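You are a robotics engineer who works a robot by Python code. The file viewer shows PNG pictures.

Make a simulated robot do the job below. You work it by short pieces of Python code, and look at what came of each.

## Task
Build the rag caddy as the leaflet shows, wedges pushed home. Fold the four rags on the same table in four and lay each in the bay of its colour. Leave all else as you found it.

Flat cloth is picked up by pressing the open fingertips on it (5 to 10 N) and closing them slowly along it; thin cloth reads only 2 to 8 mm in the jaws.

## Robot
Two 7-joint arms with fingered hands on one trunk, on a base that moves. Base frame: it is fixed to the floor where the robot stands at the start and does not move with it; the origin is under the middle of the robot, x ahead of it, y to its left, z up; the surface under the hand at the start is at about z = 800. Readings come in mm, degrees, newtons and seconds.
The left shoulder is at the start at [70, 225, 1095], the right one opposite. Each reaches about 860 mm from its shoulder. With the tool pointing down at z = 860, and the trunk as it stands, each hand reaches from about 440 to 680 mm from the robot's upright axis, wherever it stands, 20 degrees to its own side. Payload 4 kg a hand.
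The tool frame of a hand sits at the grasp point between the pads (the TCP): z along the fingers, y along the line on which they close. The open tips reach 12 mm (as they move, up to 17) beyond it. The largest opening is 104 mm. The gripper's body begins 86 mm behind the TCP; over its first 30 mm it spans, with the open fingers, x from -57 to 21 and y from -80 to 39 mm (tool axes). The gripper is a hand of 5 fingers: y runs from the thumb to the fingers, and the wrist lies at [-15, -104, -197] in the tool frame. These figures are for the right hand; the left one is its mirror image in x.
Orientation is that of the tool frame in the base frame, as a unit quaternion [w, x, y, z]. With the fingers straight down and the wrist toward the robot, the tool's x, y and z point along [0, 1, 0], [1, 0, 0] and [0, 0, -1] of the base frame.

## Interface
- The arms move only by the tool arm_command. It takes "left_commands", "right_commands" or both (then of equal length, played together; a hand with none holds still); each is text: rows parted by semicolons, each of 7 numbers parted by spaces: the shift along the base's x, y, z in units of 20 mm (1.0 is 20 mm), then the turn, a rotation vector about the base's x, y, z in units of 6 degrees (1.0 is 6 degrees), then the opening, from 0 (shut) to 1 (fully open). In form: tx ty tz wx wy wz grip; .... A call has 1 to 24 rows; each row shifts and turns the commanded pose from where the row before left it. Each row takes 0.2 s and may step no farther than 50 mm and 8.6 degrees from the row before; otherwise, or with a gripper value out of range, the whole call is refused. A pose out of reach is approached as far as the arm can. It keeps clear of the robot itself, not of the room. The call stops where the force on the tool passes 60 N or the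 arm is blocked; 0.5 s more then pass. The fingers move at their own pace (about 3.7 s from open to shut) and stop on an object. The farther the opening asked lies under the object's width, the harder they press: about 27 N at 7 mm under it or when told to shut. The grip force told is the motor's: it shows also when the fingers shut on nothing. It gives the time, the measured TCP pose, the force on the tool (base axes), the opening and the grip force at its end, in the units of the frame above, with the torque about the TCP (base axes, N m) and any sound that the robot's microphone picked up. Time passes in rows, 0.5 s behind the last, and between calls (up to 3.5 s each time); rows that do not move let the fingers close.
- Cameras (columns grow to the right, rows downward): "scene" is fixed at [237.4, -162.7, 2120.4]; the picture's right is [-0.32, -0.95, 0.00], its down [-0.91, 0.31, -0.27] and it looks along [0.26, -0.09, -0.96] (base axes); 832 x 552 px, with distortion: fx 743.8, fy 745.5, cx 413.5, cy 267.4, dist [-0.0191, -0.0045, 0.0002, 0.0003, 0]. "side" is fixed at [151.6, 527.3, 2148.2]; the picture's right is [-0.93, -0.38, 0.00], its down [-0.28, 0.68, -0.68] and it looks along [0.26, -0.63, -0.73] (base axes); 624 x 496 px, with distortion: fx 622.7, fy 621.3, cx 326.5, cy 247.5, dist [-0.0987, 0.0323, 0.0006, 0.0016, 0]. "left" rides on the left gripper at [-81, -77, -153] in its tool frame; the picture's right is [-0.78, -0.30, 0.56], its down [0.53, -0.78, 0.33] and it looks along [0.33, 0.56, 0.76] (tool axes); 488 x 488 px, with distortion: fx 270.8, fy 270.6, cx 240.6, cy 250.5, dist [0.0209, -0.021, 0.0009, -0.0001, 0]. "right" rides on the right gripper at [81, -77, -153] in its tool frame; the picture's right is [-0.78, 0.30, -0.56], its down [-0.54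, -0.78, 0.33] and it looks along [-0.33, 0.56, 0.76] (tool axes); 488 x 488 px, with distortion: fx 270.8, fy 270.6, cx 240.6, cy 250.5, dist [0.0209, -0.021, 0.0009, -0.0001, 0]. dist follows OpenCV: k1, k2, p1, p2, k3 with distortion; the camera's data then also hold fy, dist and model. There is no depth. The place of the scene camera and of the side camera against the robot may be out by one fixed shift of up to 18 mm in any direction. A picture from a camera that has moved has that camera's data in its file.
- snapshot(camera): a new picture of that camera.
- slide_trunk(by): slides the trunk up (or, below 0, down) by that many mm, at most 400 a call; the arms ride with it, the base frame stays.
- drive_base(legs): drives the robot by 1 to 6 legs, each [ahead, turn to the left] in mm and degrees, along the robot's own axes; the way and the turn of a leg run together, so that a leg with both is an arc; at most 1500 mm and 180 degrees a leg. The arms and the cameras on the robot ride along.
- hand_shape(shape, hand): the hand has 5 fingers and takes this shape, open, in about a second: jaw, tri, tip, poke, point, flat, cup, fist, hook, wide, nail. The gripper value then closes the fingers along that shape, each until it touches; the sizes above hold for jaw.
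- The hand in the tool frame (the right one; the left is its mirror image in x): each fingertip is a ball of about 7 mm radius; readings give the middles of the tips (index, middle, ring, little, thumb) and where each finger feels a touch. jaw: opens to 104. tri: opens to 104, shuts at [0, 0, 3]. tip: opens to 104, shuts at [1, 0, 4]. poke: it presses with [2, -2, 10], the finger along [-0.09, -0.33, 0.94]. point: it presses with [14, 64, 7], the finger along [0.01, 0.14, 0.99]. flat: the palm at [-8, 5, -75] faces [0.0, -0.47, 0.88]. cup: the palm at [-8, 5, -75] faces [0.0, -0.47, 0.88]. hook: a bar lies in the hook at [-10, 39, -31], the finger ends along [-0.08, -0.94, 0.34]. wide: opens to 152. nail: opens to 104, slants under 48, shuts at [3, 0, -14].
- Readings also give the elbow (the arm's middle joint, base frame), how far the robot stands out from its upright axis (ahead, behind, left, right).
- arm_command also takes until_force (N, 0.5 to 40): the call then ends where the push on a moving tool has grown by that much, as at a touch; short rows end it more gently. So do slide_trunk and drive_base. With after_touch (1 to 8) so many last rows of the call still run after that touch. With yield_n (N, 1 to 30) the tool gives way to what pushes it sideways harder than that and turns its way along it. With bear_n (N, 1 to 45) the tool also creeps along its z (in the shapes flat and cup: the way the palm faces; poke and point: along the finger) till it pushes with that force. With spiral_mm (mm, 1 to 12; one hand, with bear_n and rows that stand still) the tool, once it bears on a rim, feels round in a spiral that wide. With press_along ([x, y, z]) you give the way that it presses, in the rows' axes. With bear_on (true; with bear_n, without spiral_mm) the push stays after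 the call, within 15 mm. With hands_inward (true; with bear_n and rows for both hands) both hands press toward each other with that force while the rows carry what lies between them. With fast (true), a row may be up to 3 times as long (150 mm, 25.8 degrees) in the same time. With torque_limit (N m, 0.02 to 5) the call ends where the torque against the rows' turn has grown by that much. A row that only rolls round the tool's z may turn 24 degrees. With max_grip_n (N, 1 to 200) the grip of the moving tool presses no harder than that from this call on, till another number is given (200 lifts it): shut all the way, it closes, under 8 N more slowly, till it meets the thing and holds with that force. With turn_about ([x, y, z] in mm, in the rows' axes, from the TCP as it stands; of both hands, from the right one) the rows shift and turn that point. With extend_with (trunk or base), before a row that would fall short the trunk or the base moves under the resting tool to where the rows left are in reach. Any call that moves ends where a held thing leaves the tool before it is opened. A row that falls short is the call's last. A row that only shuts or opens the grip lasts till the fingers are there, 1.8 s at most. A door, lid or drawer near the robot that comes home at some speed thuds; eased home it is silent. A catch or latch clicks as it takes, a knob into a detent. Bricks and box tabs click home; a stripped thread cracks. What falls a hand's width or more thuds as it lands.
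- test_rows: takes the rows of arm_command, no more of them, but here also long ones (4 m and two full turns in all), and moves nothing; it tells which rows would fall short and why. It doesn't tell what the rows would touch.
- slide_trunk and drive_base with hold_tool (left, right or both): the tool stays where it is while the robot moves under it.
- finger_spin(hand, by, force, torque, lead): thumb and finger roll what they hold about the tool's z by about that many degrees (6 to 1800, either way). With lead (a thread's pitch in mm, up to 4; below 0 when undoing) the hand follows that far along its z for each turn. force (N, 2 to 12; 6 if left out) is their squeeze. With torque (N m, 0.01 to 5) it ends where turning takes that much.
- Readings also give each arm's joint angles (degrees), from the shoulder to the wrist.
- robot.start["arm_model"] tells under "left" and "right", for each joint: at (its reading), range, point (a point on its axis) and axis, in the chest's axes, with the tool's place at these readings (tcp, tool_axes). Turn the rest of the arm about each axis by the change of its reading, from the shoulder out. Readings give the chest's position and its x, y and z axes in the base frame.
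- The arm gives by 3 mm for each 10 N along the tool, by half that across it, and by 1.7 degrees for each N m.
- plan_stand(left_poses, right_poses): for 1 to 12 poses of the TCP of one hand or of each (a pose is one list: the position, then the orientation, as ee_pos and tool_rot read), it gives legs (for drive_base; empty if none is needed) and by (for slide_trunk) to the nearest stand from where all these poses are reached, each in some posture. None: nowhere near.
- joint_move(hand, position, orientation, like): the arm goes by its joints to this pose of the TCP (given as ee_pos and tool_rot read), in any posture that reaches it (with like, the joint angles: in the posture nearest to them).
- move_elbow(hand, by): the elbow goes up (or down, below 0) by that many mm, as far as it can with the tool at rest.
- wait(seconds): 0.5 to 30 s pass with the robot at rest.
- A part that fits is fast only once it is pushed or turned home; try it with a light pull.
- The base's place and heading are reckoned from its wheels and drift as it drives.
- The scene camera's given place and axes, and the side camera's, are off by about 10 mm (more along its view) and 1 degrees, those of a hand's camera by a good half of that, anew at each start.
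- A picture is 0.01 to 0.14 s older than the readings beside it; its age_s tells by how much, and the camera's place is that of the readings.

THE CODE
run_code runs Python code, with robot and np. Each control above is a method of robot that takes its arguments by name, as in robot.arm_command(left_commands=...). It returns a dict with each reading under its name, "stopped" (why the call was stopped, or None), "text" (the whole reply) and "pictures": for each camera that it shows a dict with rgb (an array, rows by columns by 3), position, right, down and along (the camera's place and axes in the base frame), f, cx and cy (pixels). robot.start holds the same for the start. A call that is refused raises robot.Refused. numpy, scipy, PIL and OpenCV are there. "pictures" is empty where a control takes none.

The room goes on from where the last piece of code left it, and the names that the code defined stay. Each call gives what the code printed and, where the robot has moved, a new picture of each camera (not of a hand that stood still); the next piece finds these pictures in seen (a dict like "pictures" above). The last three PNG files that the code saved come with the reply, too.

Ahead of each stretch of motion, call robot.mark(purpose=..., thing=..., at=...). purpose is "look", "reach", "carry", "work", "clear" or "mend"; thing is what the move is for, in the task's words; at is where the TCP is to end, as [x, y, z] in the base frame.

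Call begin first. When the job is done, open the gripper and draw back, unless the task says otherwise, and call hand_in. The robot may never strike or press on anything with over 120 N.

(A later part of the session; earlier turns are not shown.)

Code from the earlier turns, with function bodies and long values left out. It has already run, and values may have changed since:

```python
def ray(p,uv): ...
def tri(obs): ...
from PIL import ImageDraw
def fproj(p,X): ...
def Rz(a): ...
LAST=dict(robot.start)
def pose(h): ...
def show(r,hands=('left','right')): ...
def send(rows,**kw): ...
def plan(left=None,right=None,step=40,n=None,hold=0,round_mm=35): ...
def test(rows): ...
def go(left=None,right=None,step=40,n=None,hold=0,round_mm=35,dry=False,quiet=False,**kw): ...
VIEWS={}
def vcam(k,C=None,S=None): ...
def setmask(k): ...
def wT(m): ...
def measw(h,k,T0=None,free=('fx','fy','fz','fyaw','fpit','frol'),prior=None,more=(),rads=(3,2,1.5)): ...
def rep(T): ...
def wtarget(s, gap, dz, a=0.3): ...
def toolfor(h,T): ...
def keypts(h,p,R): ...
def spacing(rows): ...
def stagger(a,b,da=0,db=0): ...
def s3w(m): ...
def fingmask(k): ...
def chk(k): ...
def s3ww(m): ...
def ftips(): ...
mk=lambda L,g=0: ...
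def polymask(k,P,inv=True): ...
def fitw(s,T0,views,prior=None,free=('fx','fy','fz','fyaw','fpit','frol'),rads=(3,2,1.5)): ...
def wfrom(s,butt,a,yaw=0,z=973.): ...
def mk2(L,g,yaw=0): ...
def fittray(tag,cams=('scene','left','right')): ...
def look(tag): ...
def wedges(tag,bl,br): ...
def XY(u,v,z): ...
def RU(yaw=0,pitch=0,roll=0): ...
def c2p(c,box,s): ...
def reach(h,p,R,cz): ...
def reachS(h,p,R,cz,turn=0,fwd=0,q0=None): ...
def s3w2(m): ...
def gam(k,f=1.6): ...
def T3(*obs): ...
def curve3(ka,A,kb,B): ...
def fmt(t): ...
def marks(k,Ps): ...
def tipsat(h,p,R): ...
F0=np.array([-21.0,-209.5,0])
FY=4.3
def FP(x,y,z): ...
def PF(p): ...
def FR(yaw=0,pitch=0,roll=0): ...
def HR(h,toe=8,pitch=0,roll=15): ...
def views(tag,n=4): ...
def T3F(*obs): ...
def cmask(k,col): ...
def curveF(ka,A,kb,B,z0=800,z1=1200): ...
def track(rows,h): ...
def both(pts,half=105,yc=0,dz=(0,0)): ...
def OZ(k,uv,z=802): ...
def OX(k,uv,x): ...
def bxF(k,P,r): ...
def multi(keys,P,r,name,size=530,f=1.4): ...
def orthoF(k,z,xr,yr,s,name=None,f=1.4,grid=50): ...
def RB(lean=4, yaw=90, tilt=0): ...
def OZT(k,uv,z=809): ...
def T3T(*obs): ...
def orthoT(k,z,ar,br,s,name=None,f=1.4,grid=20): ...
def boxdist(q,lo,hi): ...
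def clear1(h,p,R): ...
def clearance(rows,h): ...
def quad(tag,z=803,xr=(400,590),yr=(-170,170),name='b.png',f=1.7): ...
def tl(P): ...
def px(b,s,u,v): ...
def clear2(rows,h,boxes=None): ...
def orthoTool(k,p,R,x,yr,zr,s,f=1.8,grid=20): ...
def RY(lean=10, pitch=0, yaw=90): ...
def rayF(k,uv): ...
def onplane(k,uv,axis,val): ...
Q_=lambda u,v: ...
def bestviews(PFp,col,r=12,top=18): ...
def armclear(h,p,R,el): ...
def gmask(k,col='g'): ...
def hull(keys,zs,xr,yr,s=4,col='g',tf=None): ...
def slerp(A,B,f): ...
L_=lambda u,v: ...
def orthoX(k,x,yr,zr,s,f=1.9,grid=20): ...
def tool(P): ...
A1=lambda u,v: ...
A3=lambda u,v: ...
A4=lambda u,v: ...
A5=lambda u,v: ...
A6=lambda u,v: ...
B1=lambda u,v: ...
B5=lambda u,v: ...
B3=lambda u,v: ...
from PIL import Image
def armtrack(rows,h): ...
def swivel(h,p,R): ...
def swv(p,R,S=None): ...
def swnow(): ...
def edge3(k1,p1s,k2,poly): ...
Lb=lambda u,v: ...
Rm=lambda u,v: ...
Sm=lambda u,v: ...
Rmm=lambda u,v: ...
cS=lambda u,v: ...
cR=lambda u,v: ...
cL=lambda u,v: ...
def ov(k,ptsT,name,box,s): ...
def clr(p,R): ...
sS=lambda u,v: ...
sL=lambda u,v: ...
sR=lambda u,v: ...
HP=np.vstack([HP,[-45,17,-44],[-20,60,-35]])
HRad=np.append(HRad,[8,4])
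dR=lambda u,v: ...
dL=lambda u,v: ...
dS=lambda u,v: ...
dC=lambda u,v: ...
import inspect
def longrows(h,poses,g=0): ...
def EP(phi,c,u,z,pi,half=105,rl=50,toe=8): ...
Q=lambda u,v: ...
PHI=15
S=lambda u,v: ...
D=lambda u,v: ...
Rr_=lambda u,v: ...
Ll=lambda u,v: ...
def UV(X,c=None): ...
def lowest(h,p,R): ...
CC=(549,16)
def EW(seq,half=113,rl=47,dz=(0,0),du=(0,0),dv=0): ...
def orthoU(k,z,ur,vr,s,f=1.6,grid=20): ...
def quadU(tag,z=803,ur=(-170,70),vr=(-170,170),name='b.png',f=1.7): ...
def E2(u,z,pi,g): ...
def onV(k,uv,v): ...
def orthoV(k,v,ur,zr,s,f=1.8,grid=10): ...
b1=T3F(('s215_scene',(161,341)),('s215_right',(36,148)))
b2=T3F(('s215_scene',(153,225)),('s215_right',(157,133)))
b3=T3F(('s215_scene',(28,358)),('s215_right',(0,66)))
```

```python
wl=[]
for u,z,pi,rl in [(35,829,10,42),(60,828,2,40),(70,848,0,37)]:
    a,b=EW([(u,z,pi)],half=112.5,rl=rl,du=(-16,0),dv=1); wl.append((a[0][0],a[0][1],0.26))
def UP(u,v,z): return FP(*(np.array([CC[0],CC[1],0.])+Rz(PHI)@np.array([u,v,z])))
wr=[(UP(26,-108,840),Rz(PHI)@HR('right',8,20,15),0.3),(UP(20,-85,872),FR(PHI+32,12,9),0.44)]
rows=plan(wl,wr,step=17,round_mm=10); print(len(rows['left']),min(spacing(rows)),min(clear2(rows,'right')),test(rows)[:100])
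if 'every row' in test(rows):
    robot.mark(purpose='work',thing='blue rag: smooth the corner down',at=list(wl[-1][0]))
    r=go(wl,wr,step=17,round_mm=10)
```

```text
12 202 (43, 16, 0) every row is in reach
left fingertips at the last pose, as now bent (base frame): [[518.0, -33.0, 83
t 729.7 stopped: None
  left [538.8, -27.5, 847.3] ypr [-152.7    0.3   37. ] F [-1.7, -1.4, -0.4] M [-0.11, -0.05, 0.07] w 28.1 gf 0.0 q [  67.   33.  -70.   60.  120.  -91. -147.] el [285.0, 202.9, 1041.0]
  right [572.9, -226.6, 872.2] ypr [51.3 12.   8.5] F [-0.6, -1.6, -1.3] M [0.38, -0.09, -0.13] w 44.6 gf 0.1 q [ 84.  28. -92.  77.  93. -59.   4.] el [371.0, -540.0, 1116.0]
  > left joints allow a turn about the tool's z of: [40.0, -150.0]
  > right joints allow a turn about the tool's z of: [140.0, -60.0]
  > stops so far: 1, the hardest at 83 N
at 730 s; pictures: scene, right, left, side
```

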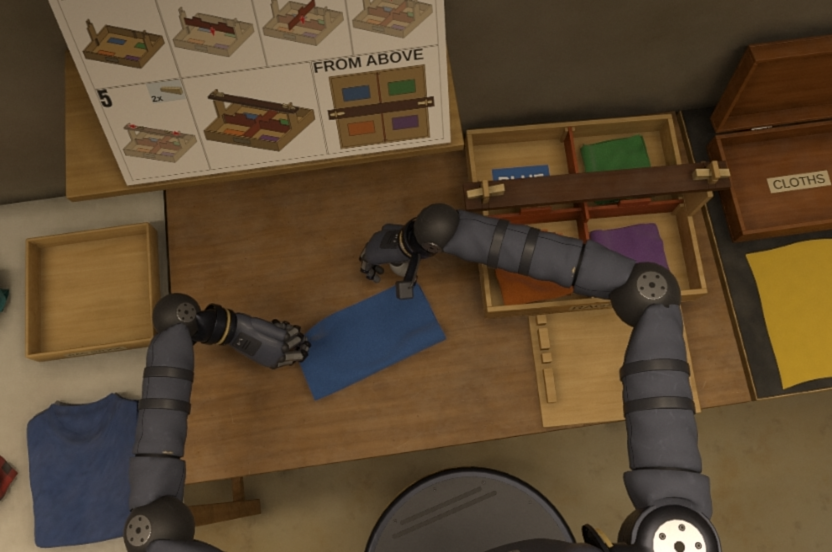

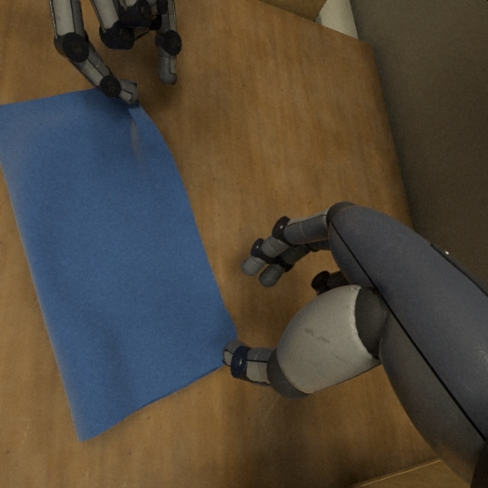

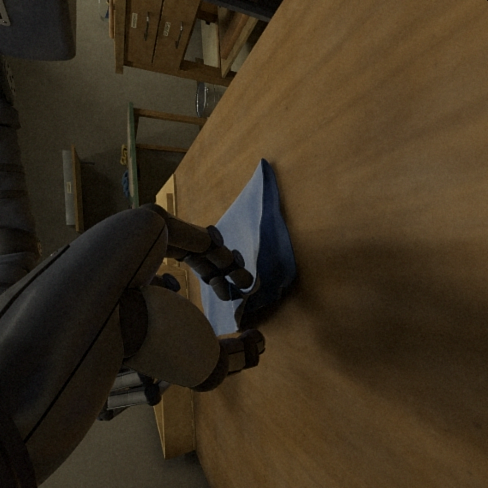

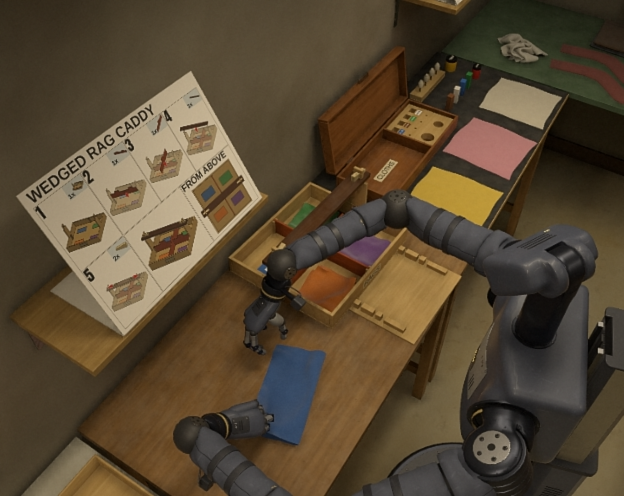

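```python
views('s219',2); views('s219',4)
quadU('s219',z=804)
```

```text
at 730 s; pictures: b.png
```

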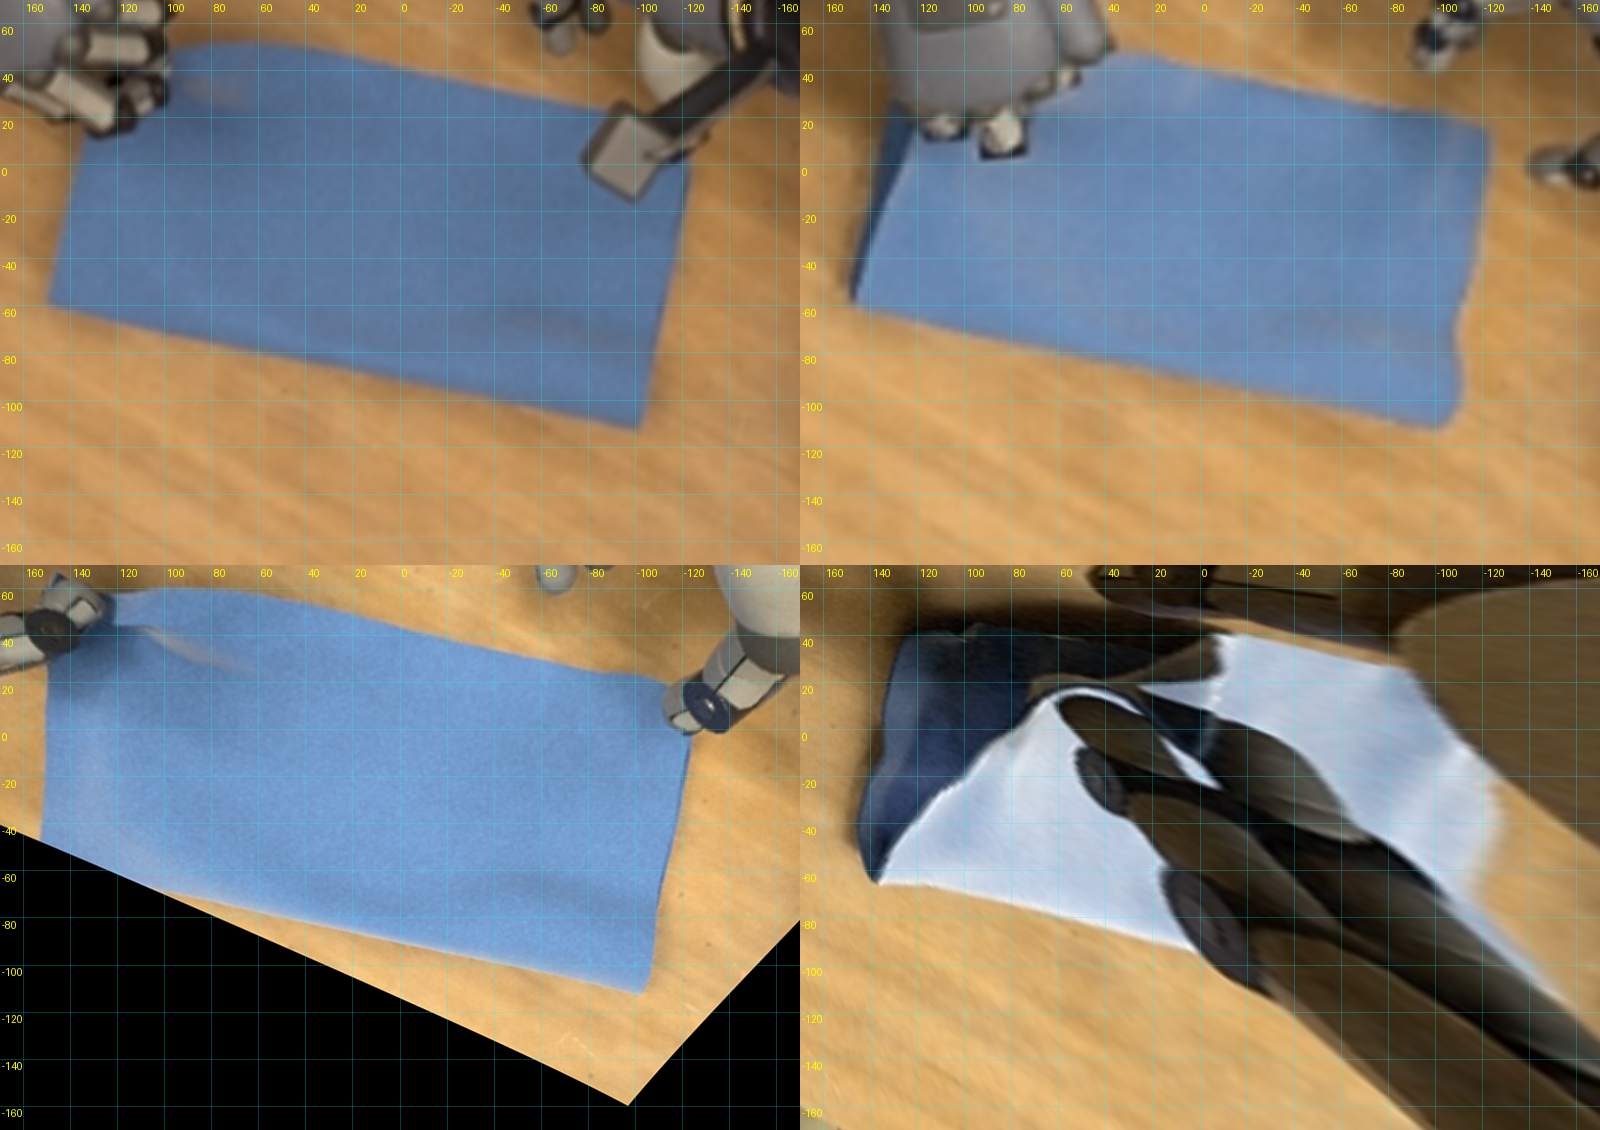

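```python
views('s219',8)
P_=PF(pose('left')[0]+pose('left')[1]@np.array([0,21,4]))
multi(['s219_scene','s219_side','s219_left','s219_right'],P_,36,'a.png',size=700,f=2.0)
print(LAST['left_fingertips'],[l for l in LAST['text'].split('\n') if 'touch' in l or 'feel' in l])
multi(['s218_left','s217_left'],P_*0+PF(VIEWS['s218_left']['read']['left_ee_pos']),36,'b.png',size=700,f=2.2)
```

```text
s219_scene (280, 320, 320, 360) 17.5
s219_side (242, 403, 273, 433) 22.58
s219_left (185, 231, 285, 331) 7.0
s219_right (85, 54, 158, 127) 9.59
[[-9.3, 20.4, 3.3], [9.3, 20.8, 3.9], [25.1, -6.6, -54.9], [35.7, -8.4, -62.0], [0.6, -22.8, 2.9]] []
s218_left (187, 253, 293, 359) 6.6
s217_left (174, 267, 283, 376) 6.42
at 730 s; pictures: a.png, b.png
```

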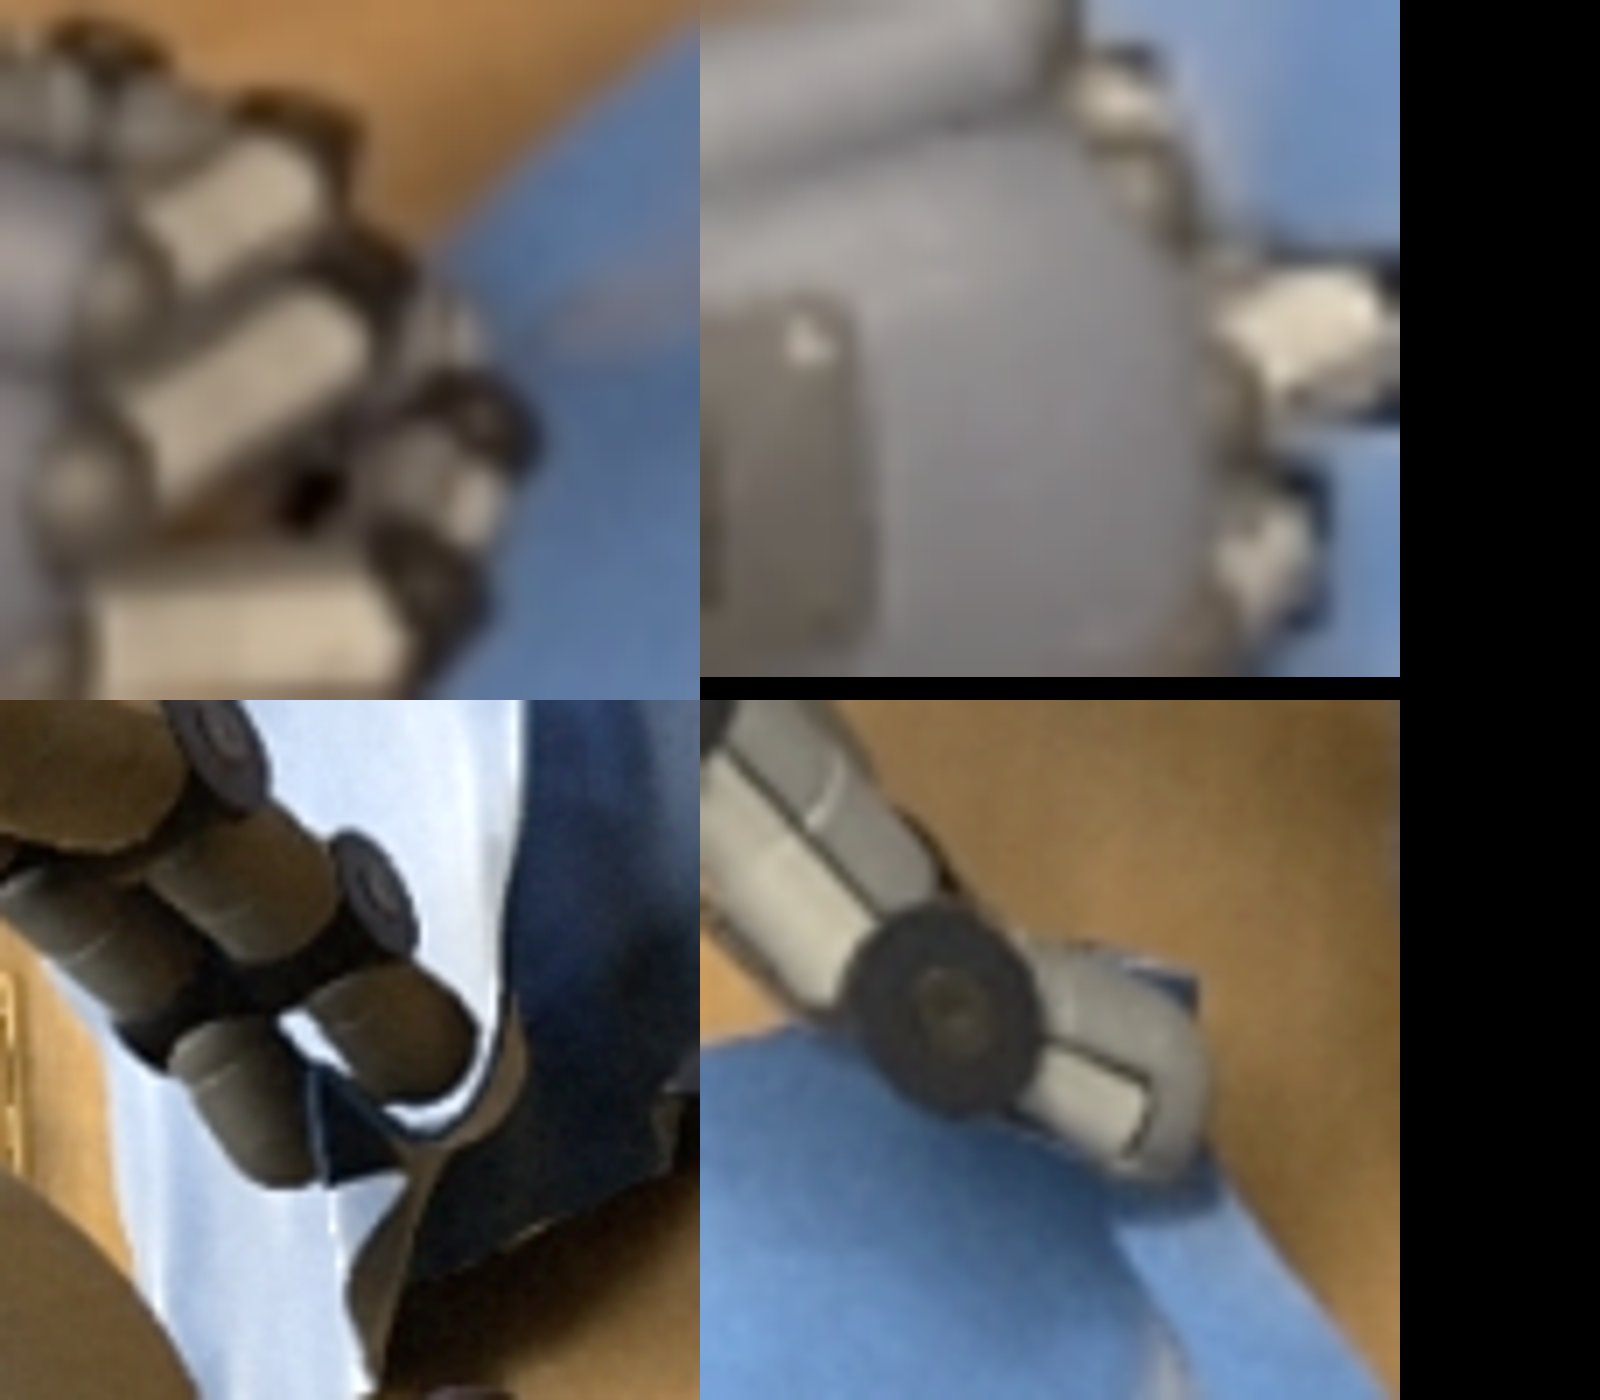

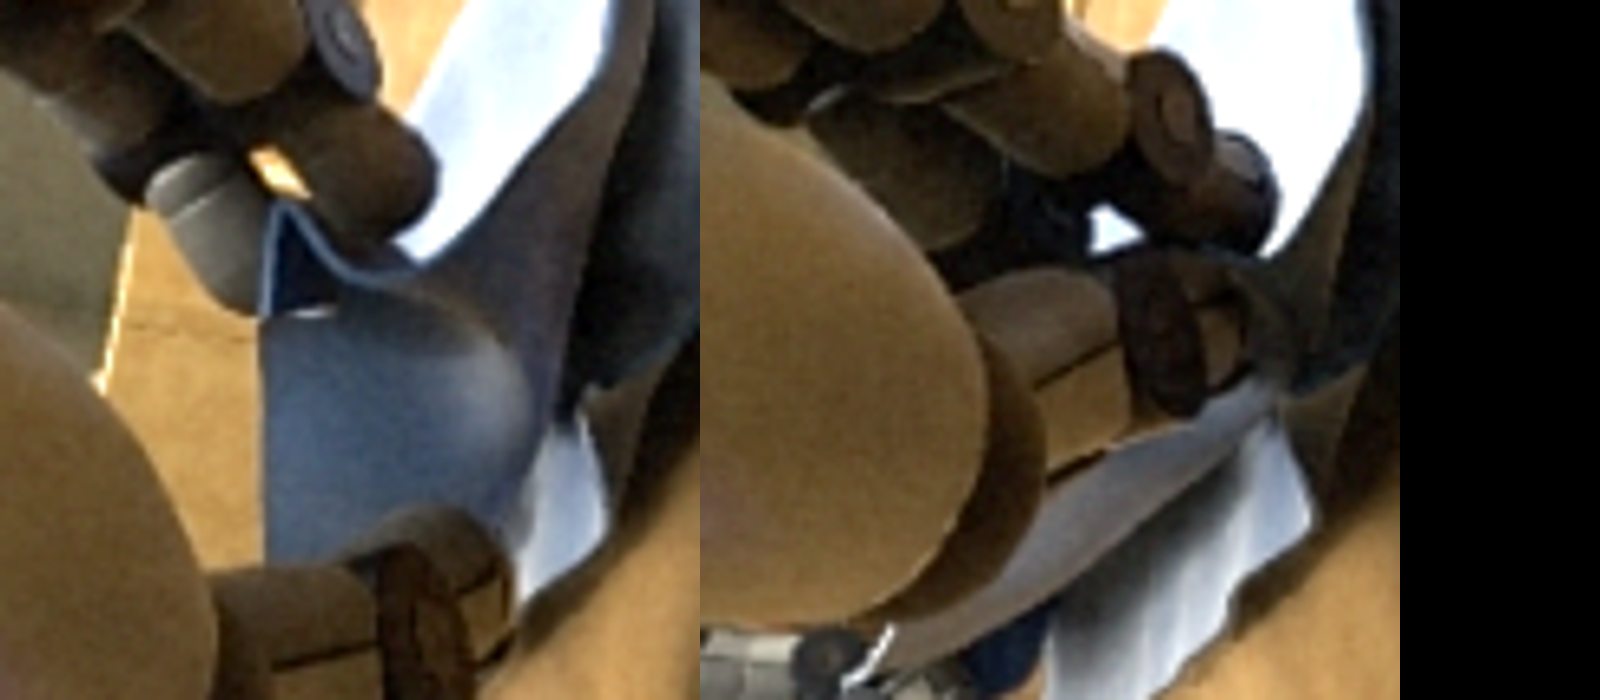

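```python
Rs=FR(93,0,0); CEN=(-26,11.5)
wr=[(UP(-12,-25,862),FR(80,3,2),0.44),(UP(*CEN,838),Rs,0.44),(UP(*CEN,817),Rs,0.44)]
def handdist(pl,Rl,pr,Rr):
    A=(HP*[-1,1,1])@Rl.T+pl; B=HP@Rr.T+pr; D=np.linalg.norm(A[:,None]-B[None],axis=2)-HRad[:,None]-HRad[None]; i=np.unravel_index(D.argmin(),D.shape); return int(D.min()),i
print([handdist(*pose('left'),w[0],w[1]) for w in wr])
rows=plan(right=wr,step=30,round_mm=16); print(len(rows['right']),spacing(rows),min(clear2(rows,'right')),test(rows)[:300])
print(PF(wr[-1][0]))
Image.fromarray(np.hstack([orthoF('s219_'+k,804,(430,630),(-150,200),2.2,grid=20,f=1.6) for k in ('scene','right')])).save('a.png')
```

```text
[(60, (np.int64(17), np.int64(11))), (32, (np.int64(22), np.int64(11))), (41, (np.int64(9), np.int64(22)))]
11 [198, 190, 182, 174, 167, 160, 153, 143, 134, 130, 131] (84, 16, 0) every row is in reach
right fingertips at the last pose, as now bent (base frame): [[483.0, -121.0, 813.0], [501.0, -119.0, 813.0], [522.0, -154.0, 872.0], [533.0, -153.0, 879.0], [500.0, -181.0, 814.0]]
[520.9  20.4 817. ]
at 730 s; pictures: scene, side, a.png
```

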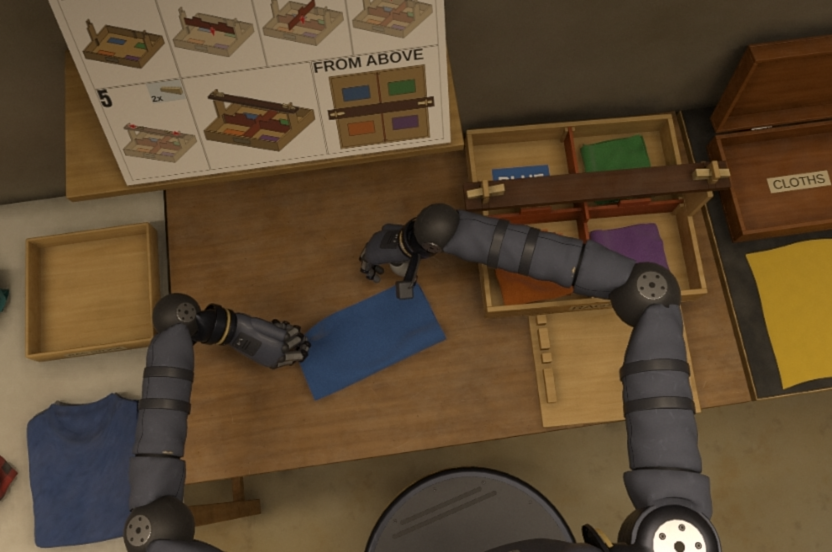

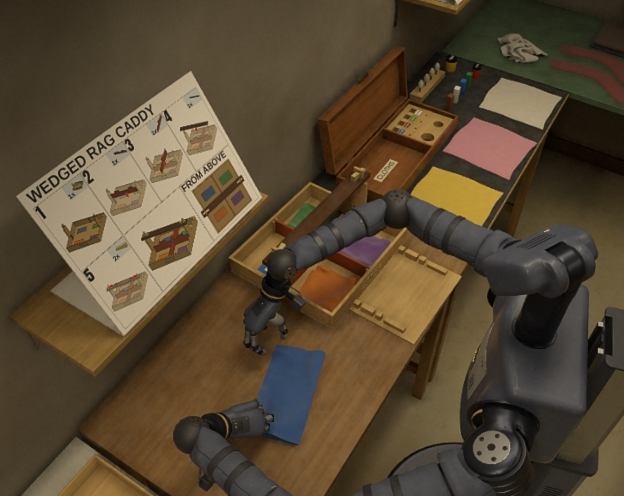

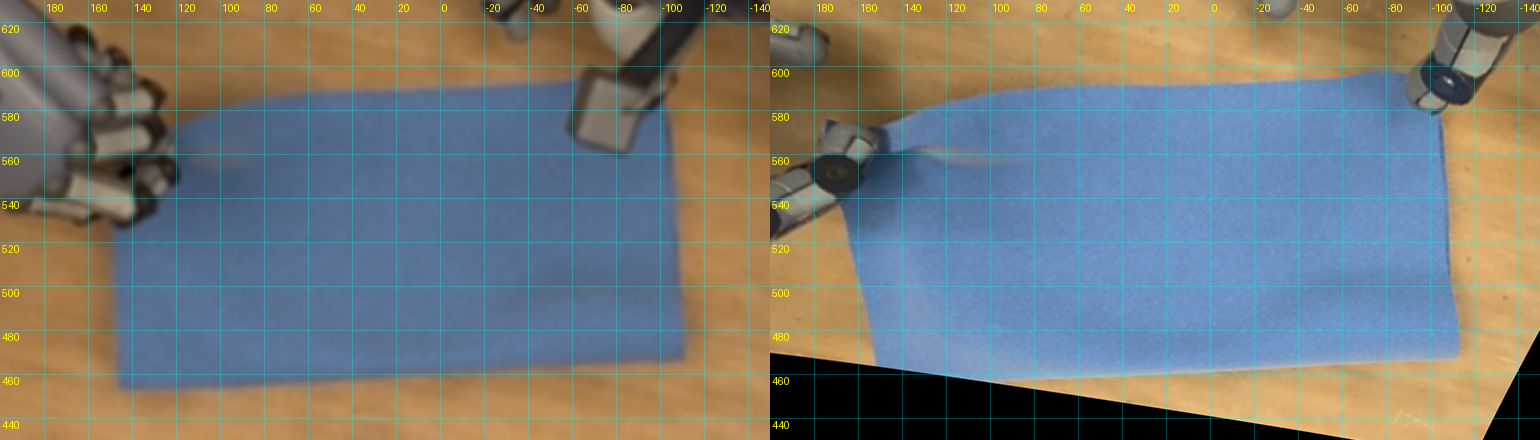

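```python
robot.mark(purpose='reach',thing='blue rag, middle of the strip',at=list(wr[-1][0]))
r=go(right=wr,step=30,round_mm=16)
if not r['stopped']:
    r=send({'right':[[0]*6+[0.44]]*5},bear_n=7,bear_on=True); show(r,['right']); print(PF(r['right_ee_pos']))
```

```text
t 732.3 stopped: None
  right [496.1, -149.6, 816.4] ypr [97.6 -0.   0.5] F [-2.1, -1.3, -1.4] M [0.36, -0.25, 0.02] w 44.6 gf 0.0 q [ 74.  23. -88.  81. 101. -54. -45.] el [368.0, -515.0, 1058.0]
  > right joints allow a turn about the tool's z of: [200.0, -120.0]
  > stops so far: 1, the hardest at 83 N
t 733.6 stopped: None
  right [496.0, -149.0, 812.9] ypr [97.6 -0.2  0.2] F [-3.0, -2.0, 7.0] M [0.23, -0.2, -0.07] w 46.1 gf 0.1 q [ 73.  23. -88.  80. 101. -54. -45.] el [367.0, -514.0, 1055.0]
  > left_mean force: [-2.63, -0.4, -0.19]
  > right_mean force: [-2.64, -1.82, 4.25]
  > right joints allow a turn about the tool's z of: [210.0, -120.0]
  > stops so far: 1, the hardest at 83 N
[520.1  21.6 812.9]
at 734 s; pictures: scene, right, side
```

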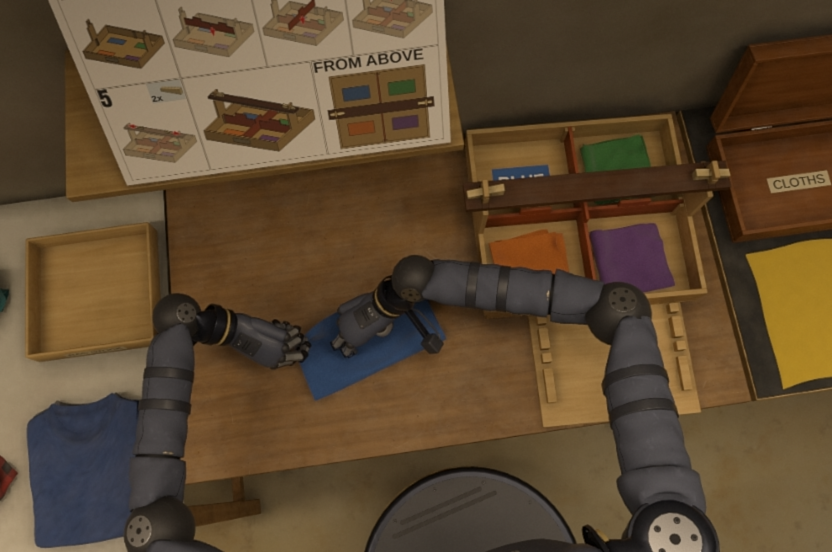

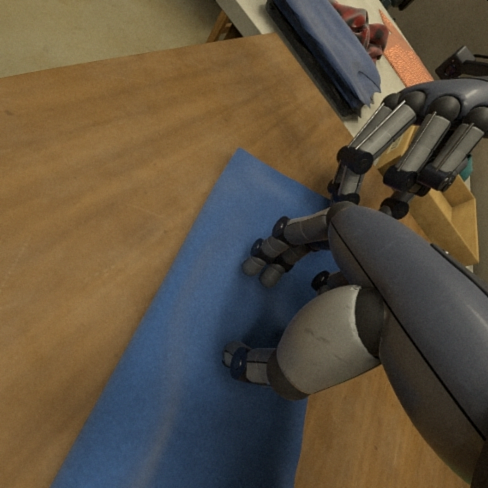

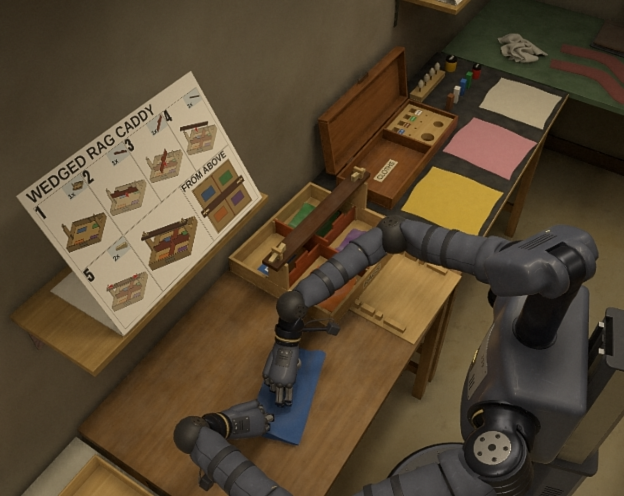

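```python
print(PF(pose('left')[0]))
wl=[(FP(583,156,836),FR(-155,0,28),0.26),(FP(602,184,832),FR(-152,0,18),0.26)]
rows=plan(left=wl,step=14,round_mm=10); print(len(rows['left']),test(rows)[:200],lowest('left',wl[-1][0],wl[-1][1])[:2])
if 'every row' in test(rows):
    robot.mark(purpose='mend',thing='blue rag: slip the hooked corner off the finger',at=list(wl[-1][0]))
    r=go(left=wl,step=14,round_mm=10); show(r,['right'])
views('s220',2); views('s220',4)
s=800/360
ims=[orthoF('s220_'+k,804,(430,650),(-140,220),s,grid=20,f=1.7) for k in ('scene','side','right','left')]
Image.fromarray(np.vstack([np.hstack(ims[:2]),np.hstack(ims[2:])])).save('b.png')
Image.fromarray(gam('s220_left',2.0)).resize((976,976),Image.LANCZOS).save('a.png')
```

```text
[571.2 139.3 847.8]
9 every row is in reach
left fingertips at the last pose, as now bent (base frame): [[544.0, 14.0, 825.0], [553.0, -1.0, 830.0], [576.0, 17.0, 891.0], [581.0, 10.0, 901.0], [585.0, 30.0, 829.0]] [(821, 20), (827, 0)]
t 736.6 stopped: None
  left [565.7, 18.6, 831.0] ypr [-147.4   -0.1   17.8] F [-1.8, -0.1, -1.2] M [-0.18, -0.01, 0.26] w 28.1 gf 0.0 q [  74.   22.  -76.   37.  112. -100. -142.] el [324.0, 149.0, 1066.0]
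  > left joints allow a turn about the tool's z of: [40.0, -100.0]
  > stops so far: 1, the hardest at 83 N
t 736.6 stopped: None
  right [496.1, -148.8, 813.0] ypr [97.5 -0.3 -0. ] F [-4.0, -2.3, 6.4] M [0.14, -0.4, -0.23] w 46.4 gf 0.1 q [ 73.  23. -88.  80. 101. -53. -45.] el [367.0, -515.0, 1054.0]
  > left joints allow a turn about the tool's z of: [40.0, -100.0]
  > stops so far: 1, the hardest at 83 N
at 737 s; pictures: scene, left, side, b.png, a.png
```

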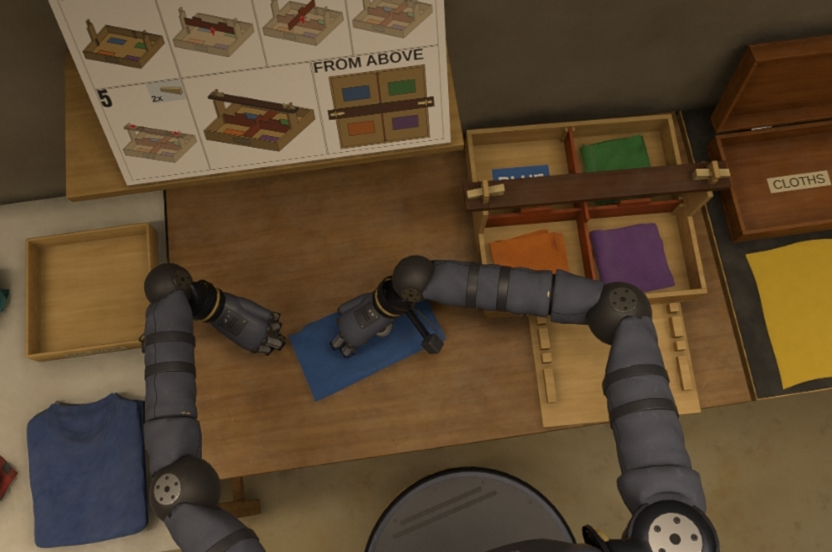

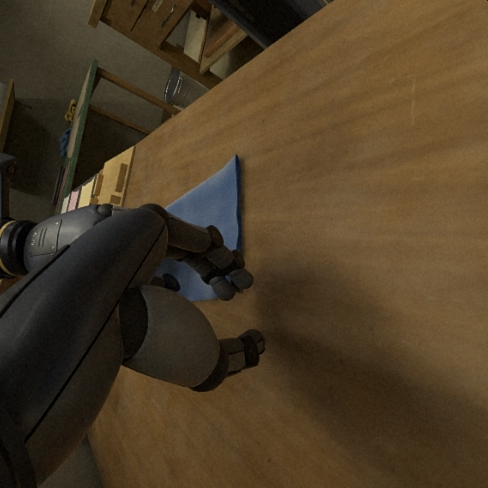

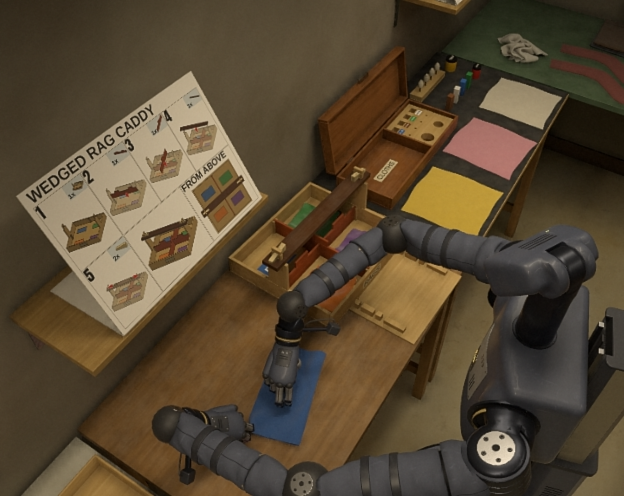

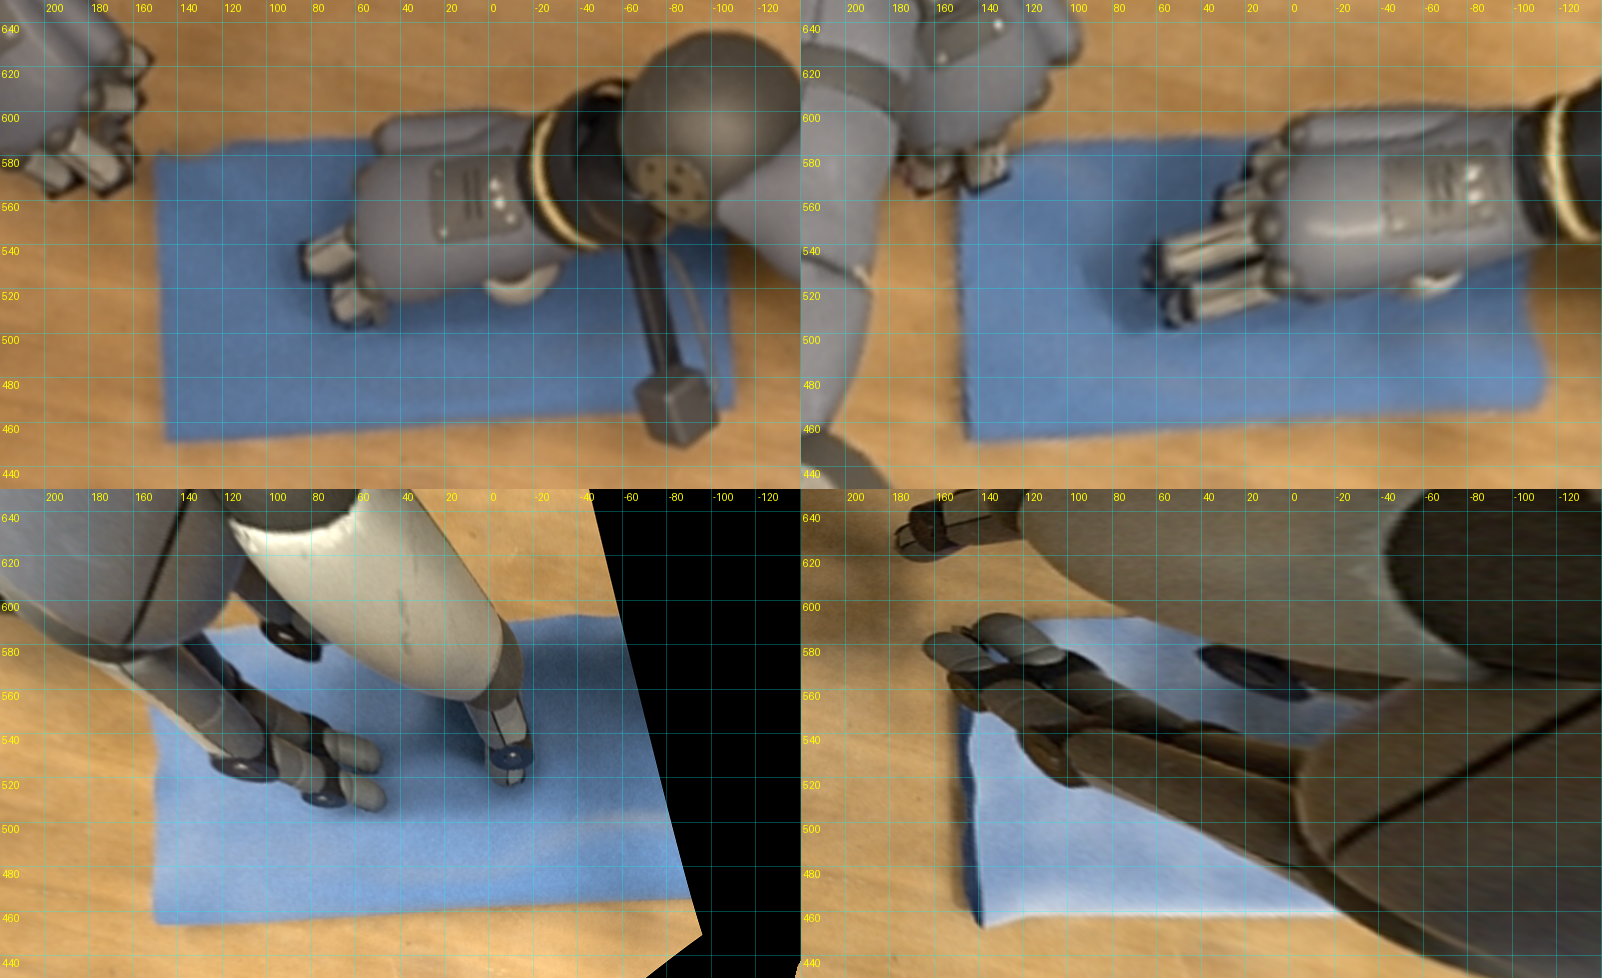

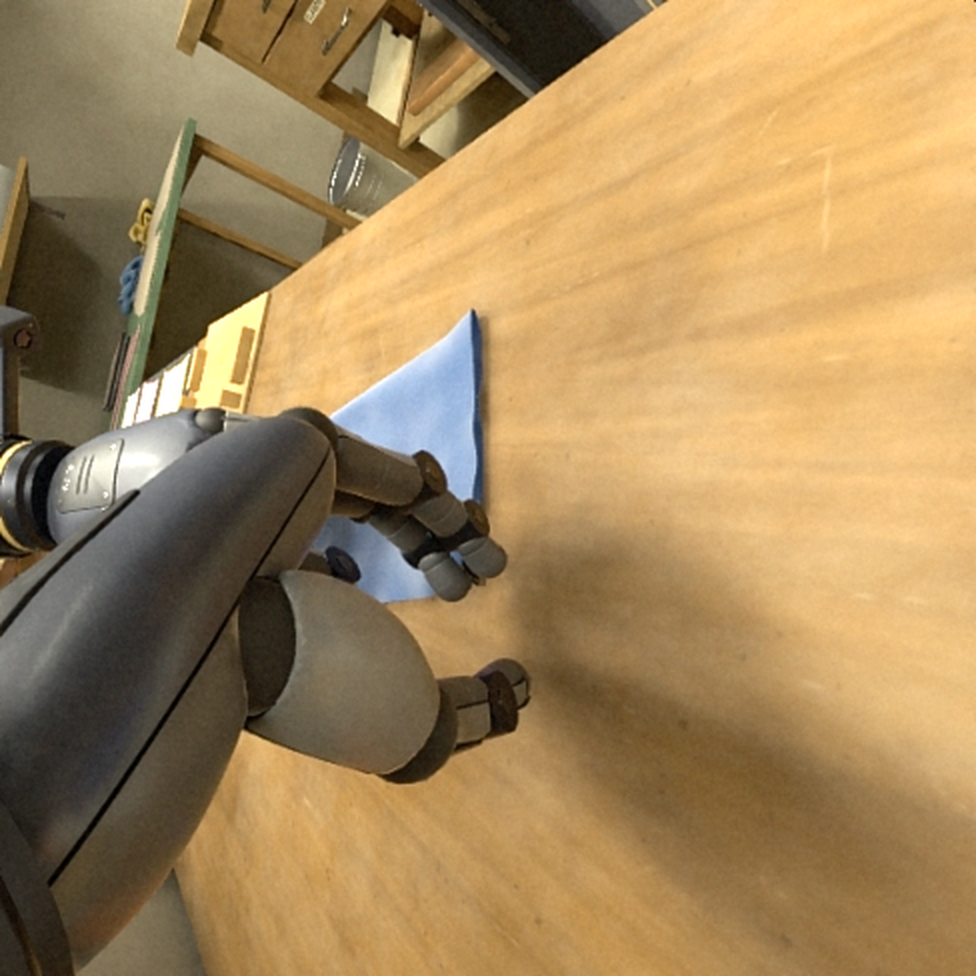

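```python
robot.mark(purpose='work',thing='blue rag, second fold',at=list(FP(520,21,955)))
r=send({'right':[[0]*6+[0.44]]*3+[[0]*6+[0]]*3},bear_n=9); show(r,['right']); print(r['right_fingertips'],PF(r['right_ee_pos']))
views('s221',2); views('s221',4)
ims=[orthoF('s221_'+k,804,(430,650),(-140,220),s,grid=20,f=1.7) for k in ('scene','side','right','left')]
Image.fromarray(np.vstack([np.hstack(ims[:2]),np.hstack(ims[2:])])).save('b.png')
```

```text
t 740.4 stopped: None
  right [496.8, -148.9, 813.0] ypr [97.5 -0.3 -0.3] F [-3.0, -2.4, 8.5] M [0.3, -0.34, -0.27] w 0.0 gf 27.1 q [ 73.  23. -88.  80. 101. -53. -45.] el [367.0, -515.0, 1054.0]
  > left_mean force: [-1.8, 0.42, -1.23]
  > right_mean force: [-3.27, -2.28, 8.73]
  > right joints allow a turn about the tool's z of: [210.0, -120.0]
  > stops so far: 1, the hardest at 83 N
[[10.7, 1.6, 4.0], [-8.1, 2.3, 3.3], [-25.1, -6.9, -62.9], [-36.2, -7.3, -68.9], [0.3, -12.8, 2.6]] [520.9  21.6 813. ]
at 740 s; pictures: scene, right, side, b.png
```

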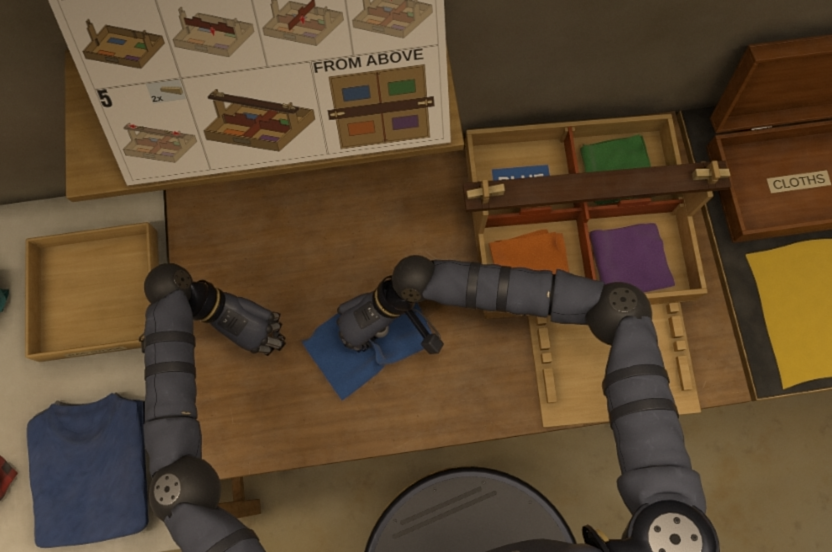

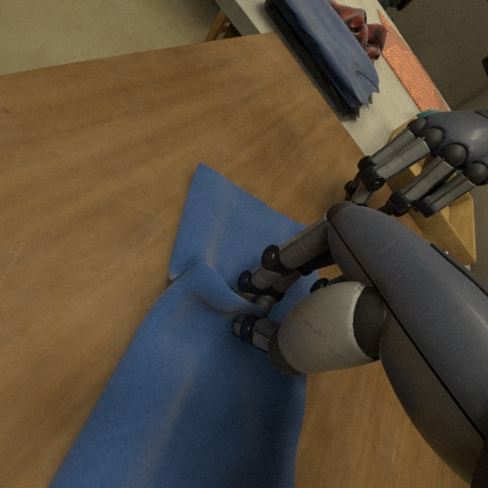

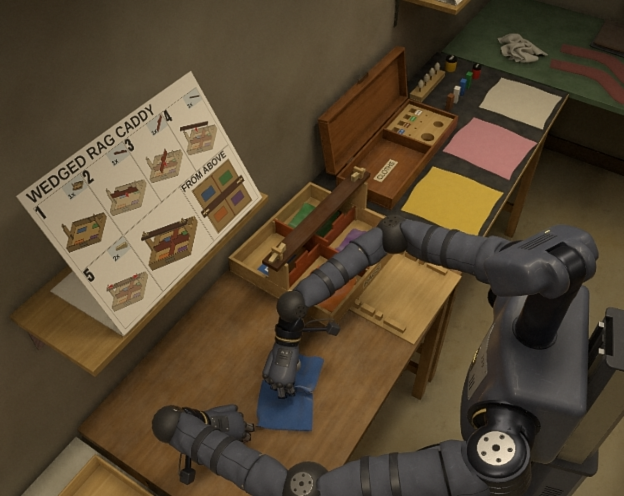

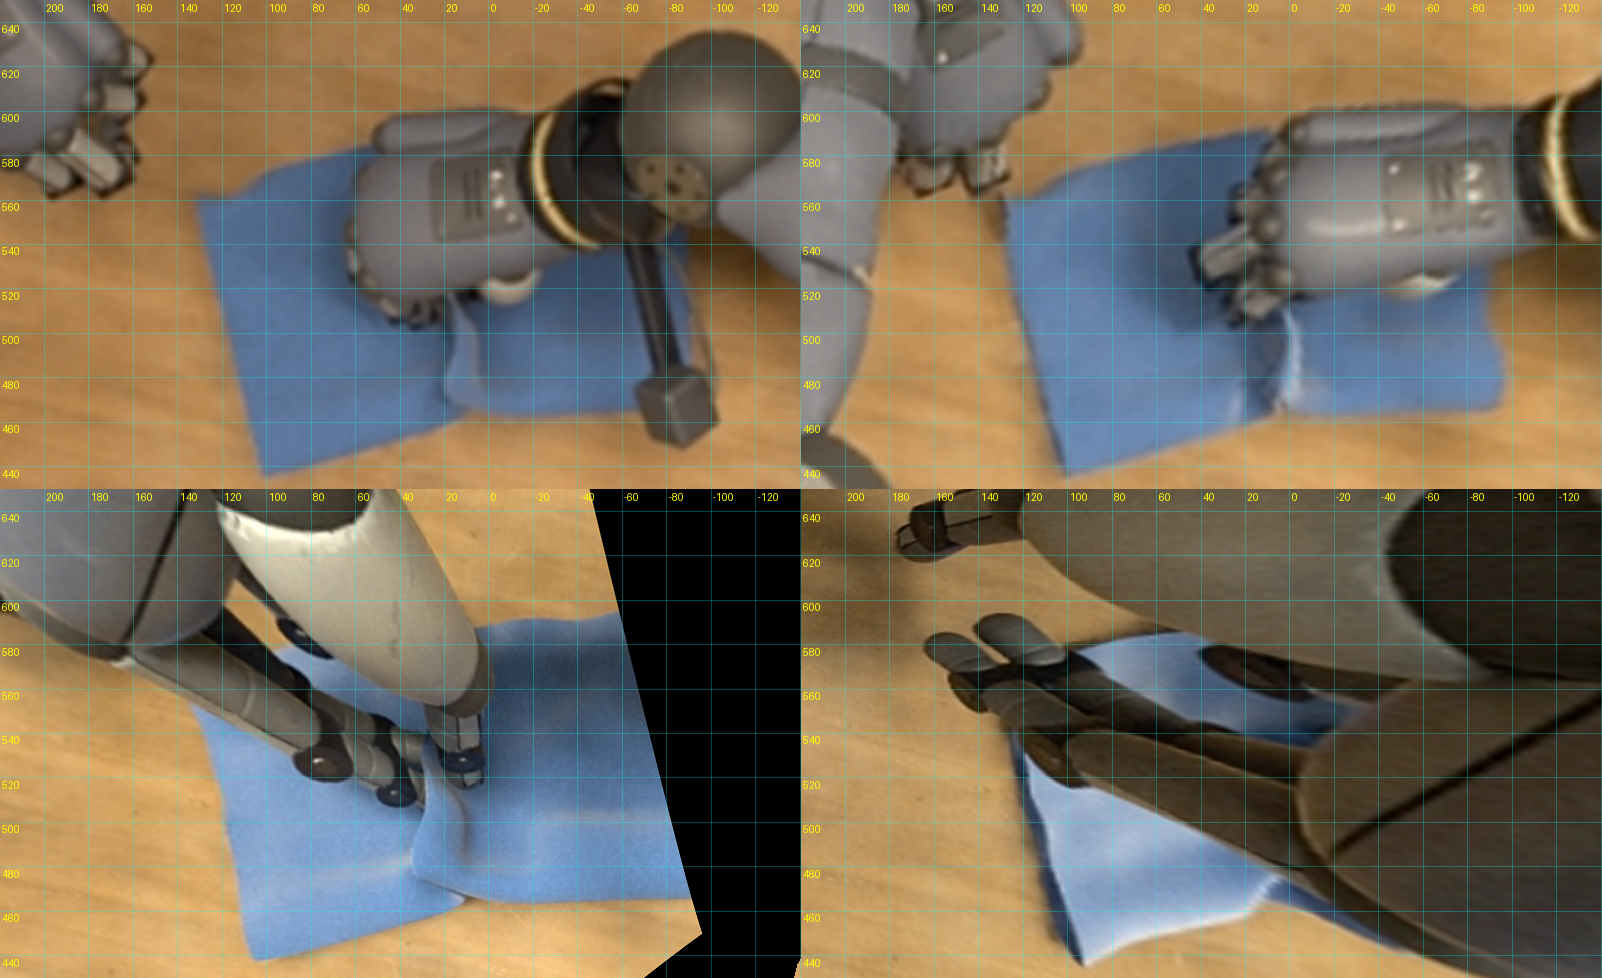

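```python
ims=[orthoF(k,804,(430,650),(-140,220),s,grid=20,f=1.7) for k in ('s189_scene','s189_right','s155_scene','s155_right','s129_scene','s129_right')]
Image.fromarray(np.vstack([np.hstack(ims[:2]),np.hstack(ims[2:4]),np.hstack(ims[4:])])).save('b.png')
for t in ('s189','s155','s129','s221'): print(t,VIEWS[t+'_scene']['read']['right_fingertips'])
Image.fromarray(np.hstack([np.array(Image.fromarray(gam(k,1.7)[200:400,130:330]).resize((530,530),Image.LANCZOS)) for k in ('s189_right','s155_right','s221_right')])).save('a.png')
```

```text
s189 [[9.4, -1.7, 3.8], [-9.3, -2.8, 3.5], [-25.4, -5.6, -64.4], [-36.0, -6.5, -70.6], [1.1, -13.8, 2.2]]
s155 [[8.4, 1.1, 3.9], [-8.8, 2.1, 3.7], [-24.0, -6.1, -64.8], [-35.6, -6.8, -68.8], [-1.5, -12.6, 3.5]]
s129 [[8.4, 1.7, 3.6], [-8.8, 1.0, 4.8], [-23.9, -6.5, -63.4], [-35.6, -6.8, -68.9], [-1.2, -13.1, 4.3]]
s221 [[10.7, 1.6, 4.0], [-8.1, 2.3, 3.3], [-25.1, -6.9, -62.9], [-36.2, -7.3, -68.9], [0.3, -12.8, 2.6]]
at 740 s; pictures: b.png, a.png
```

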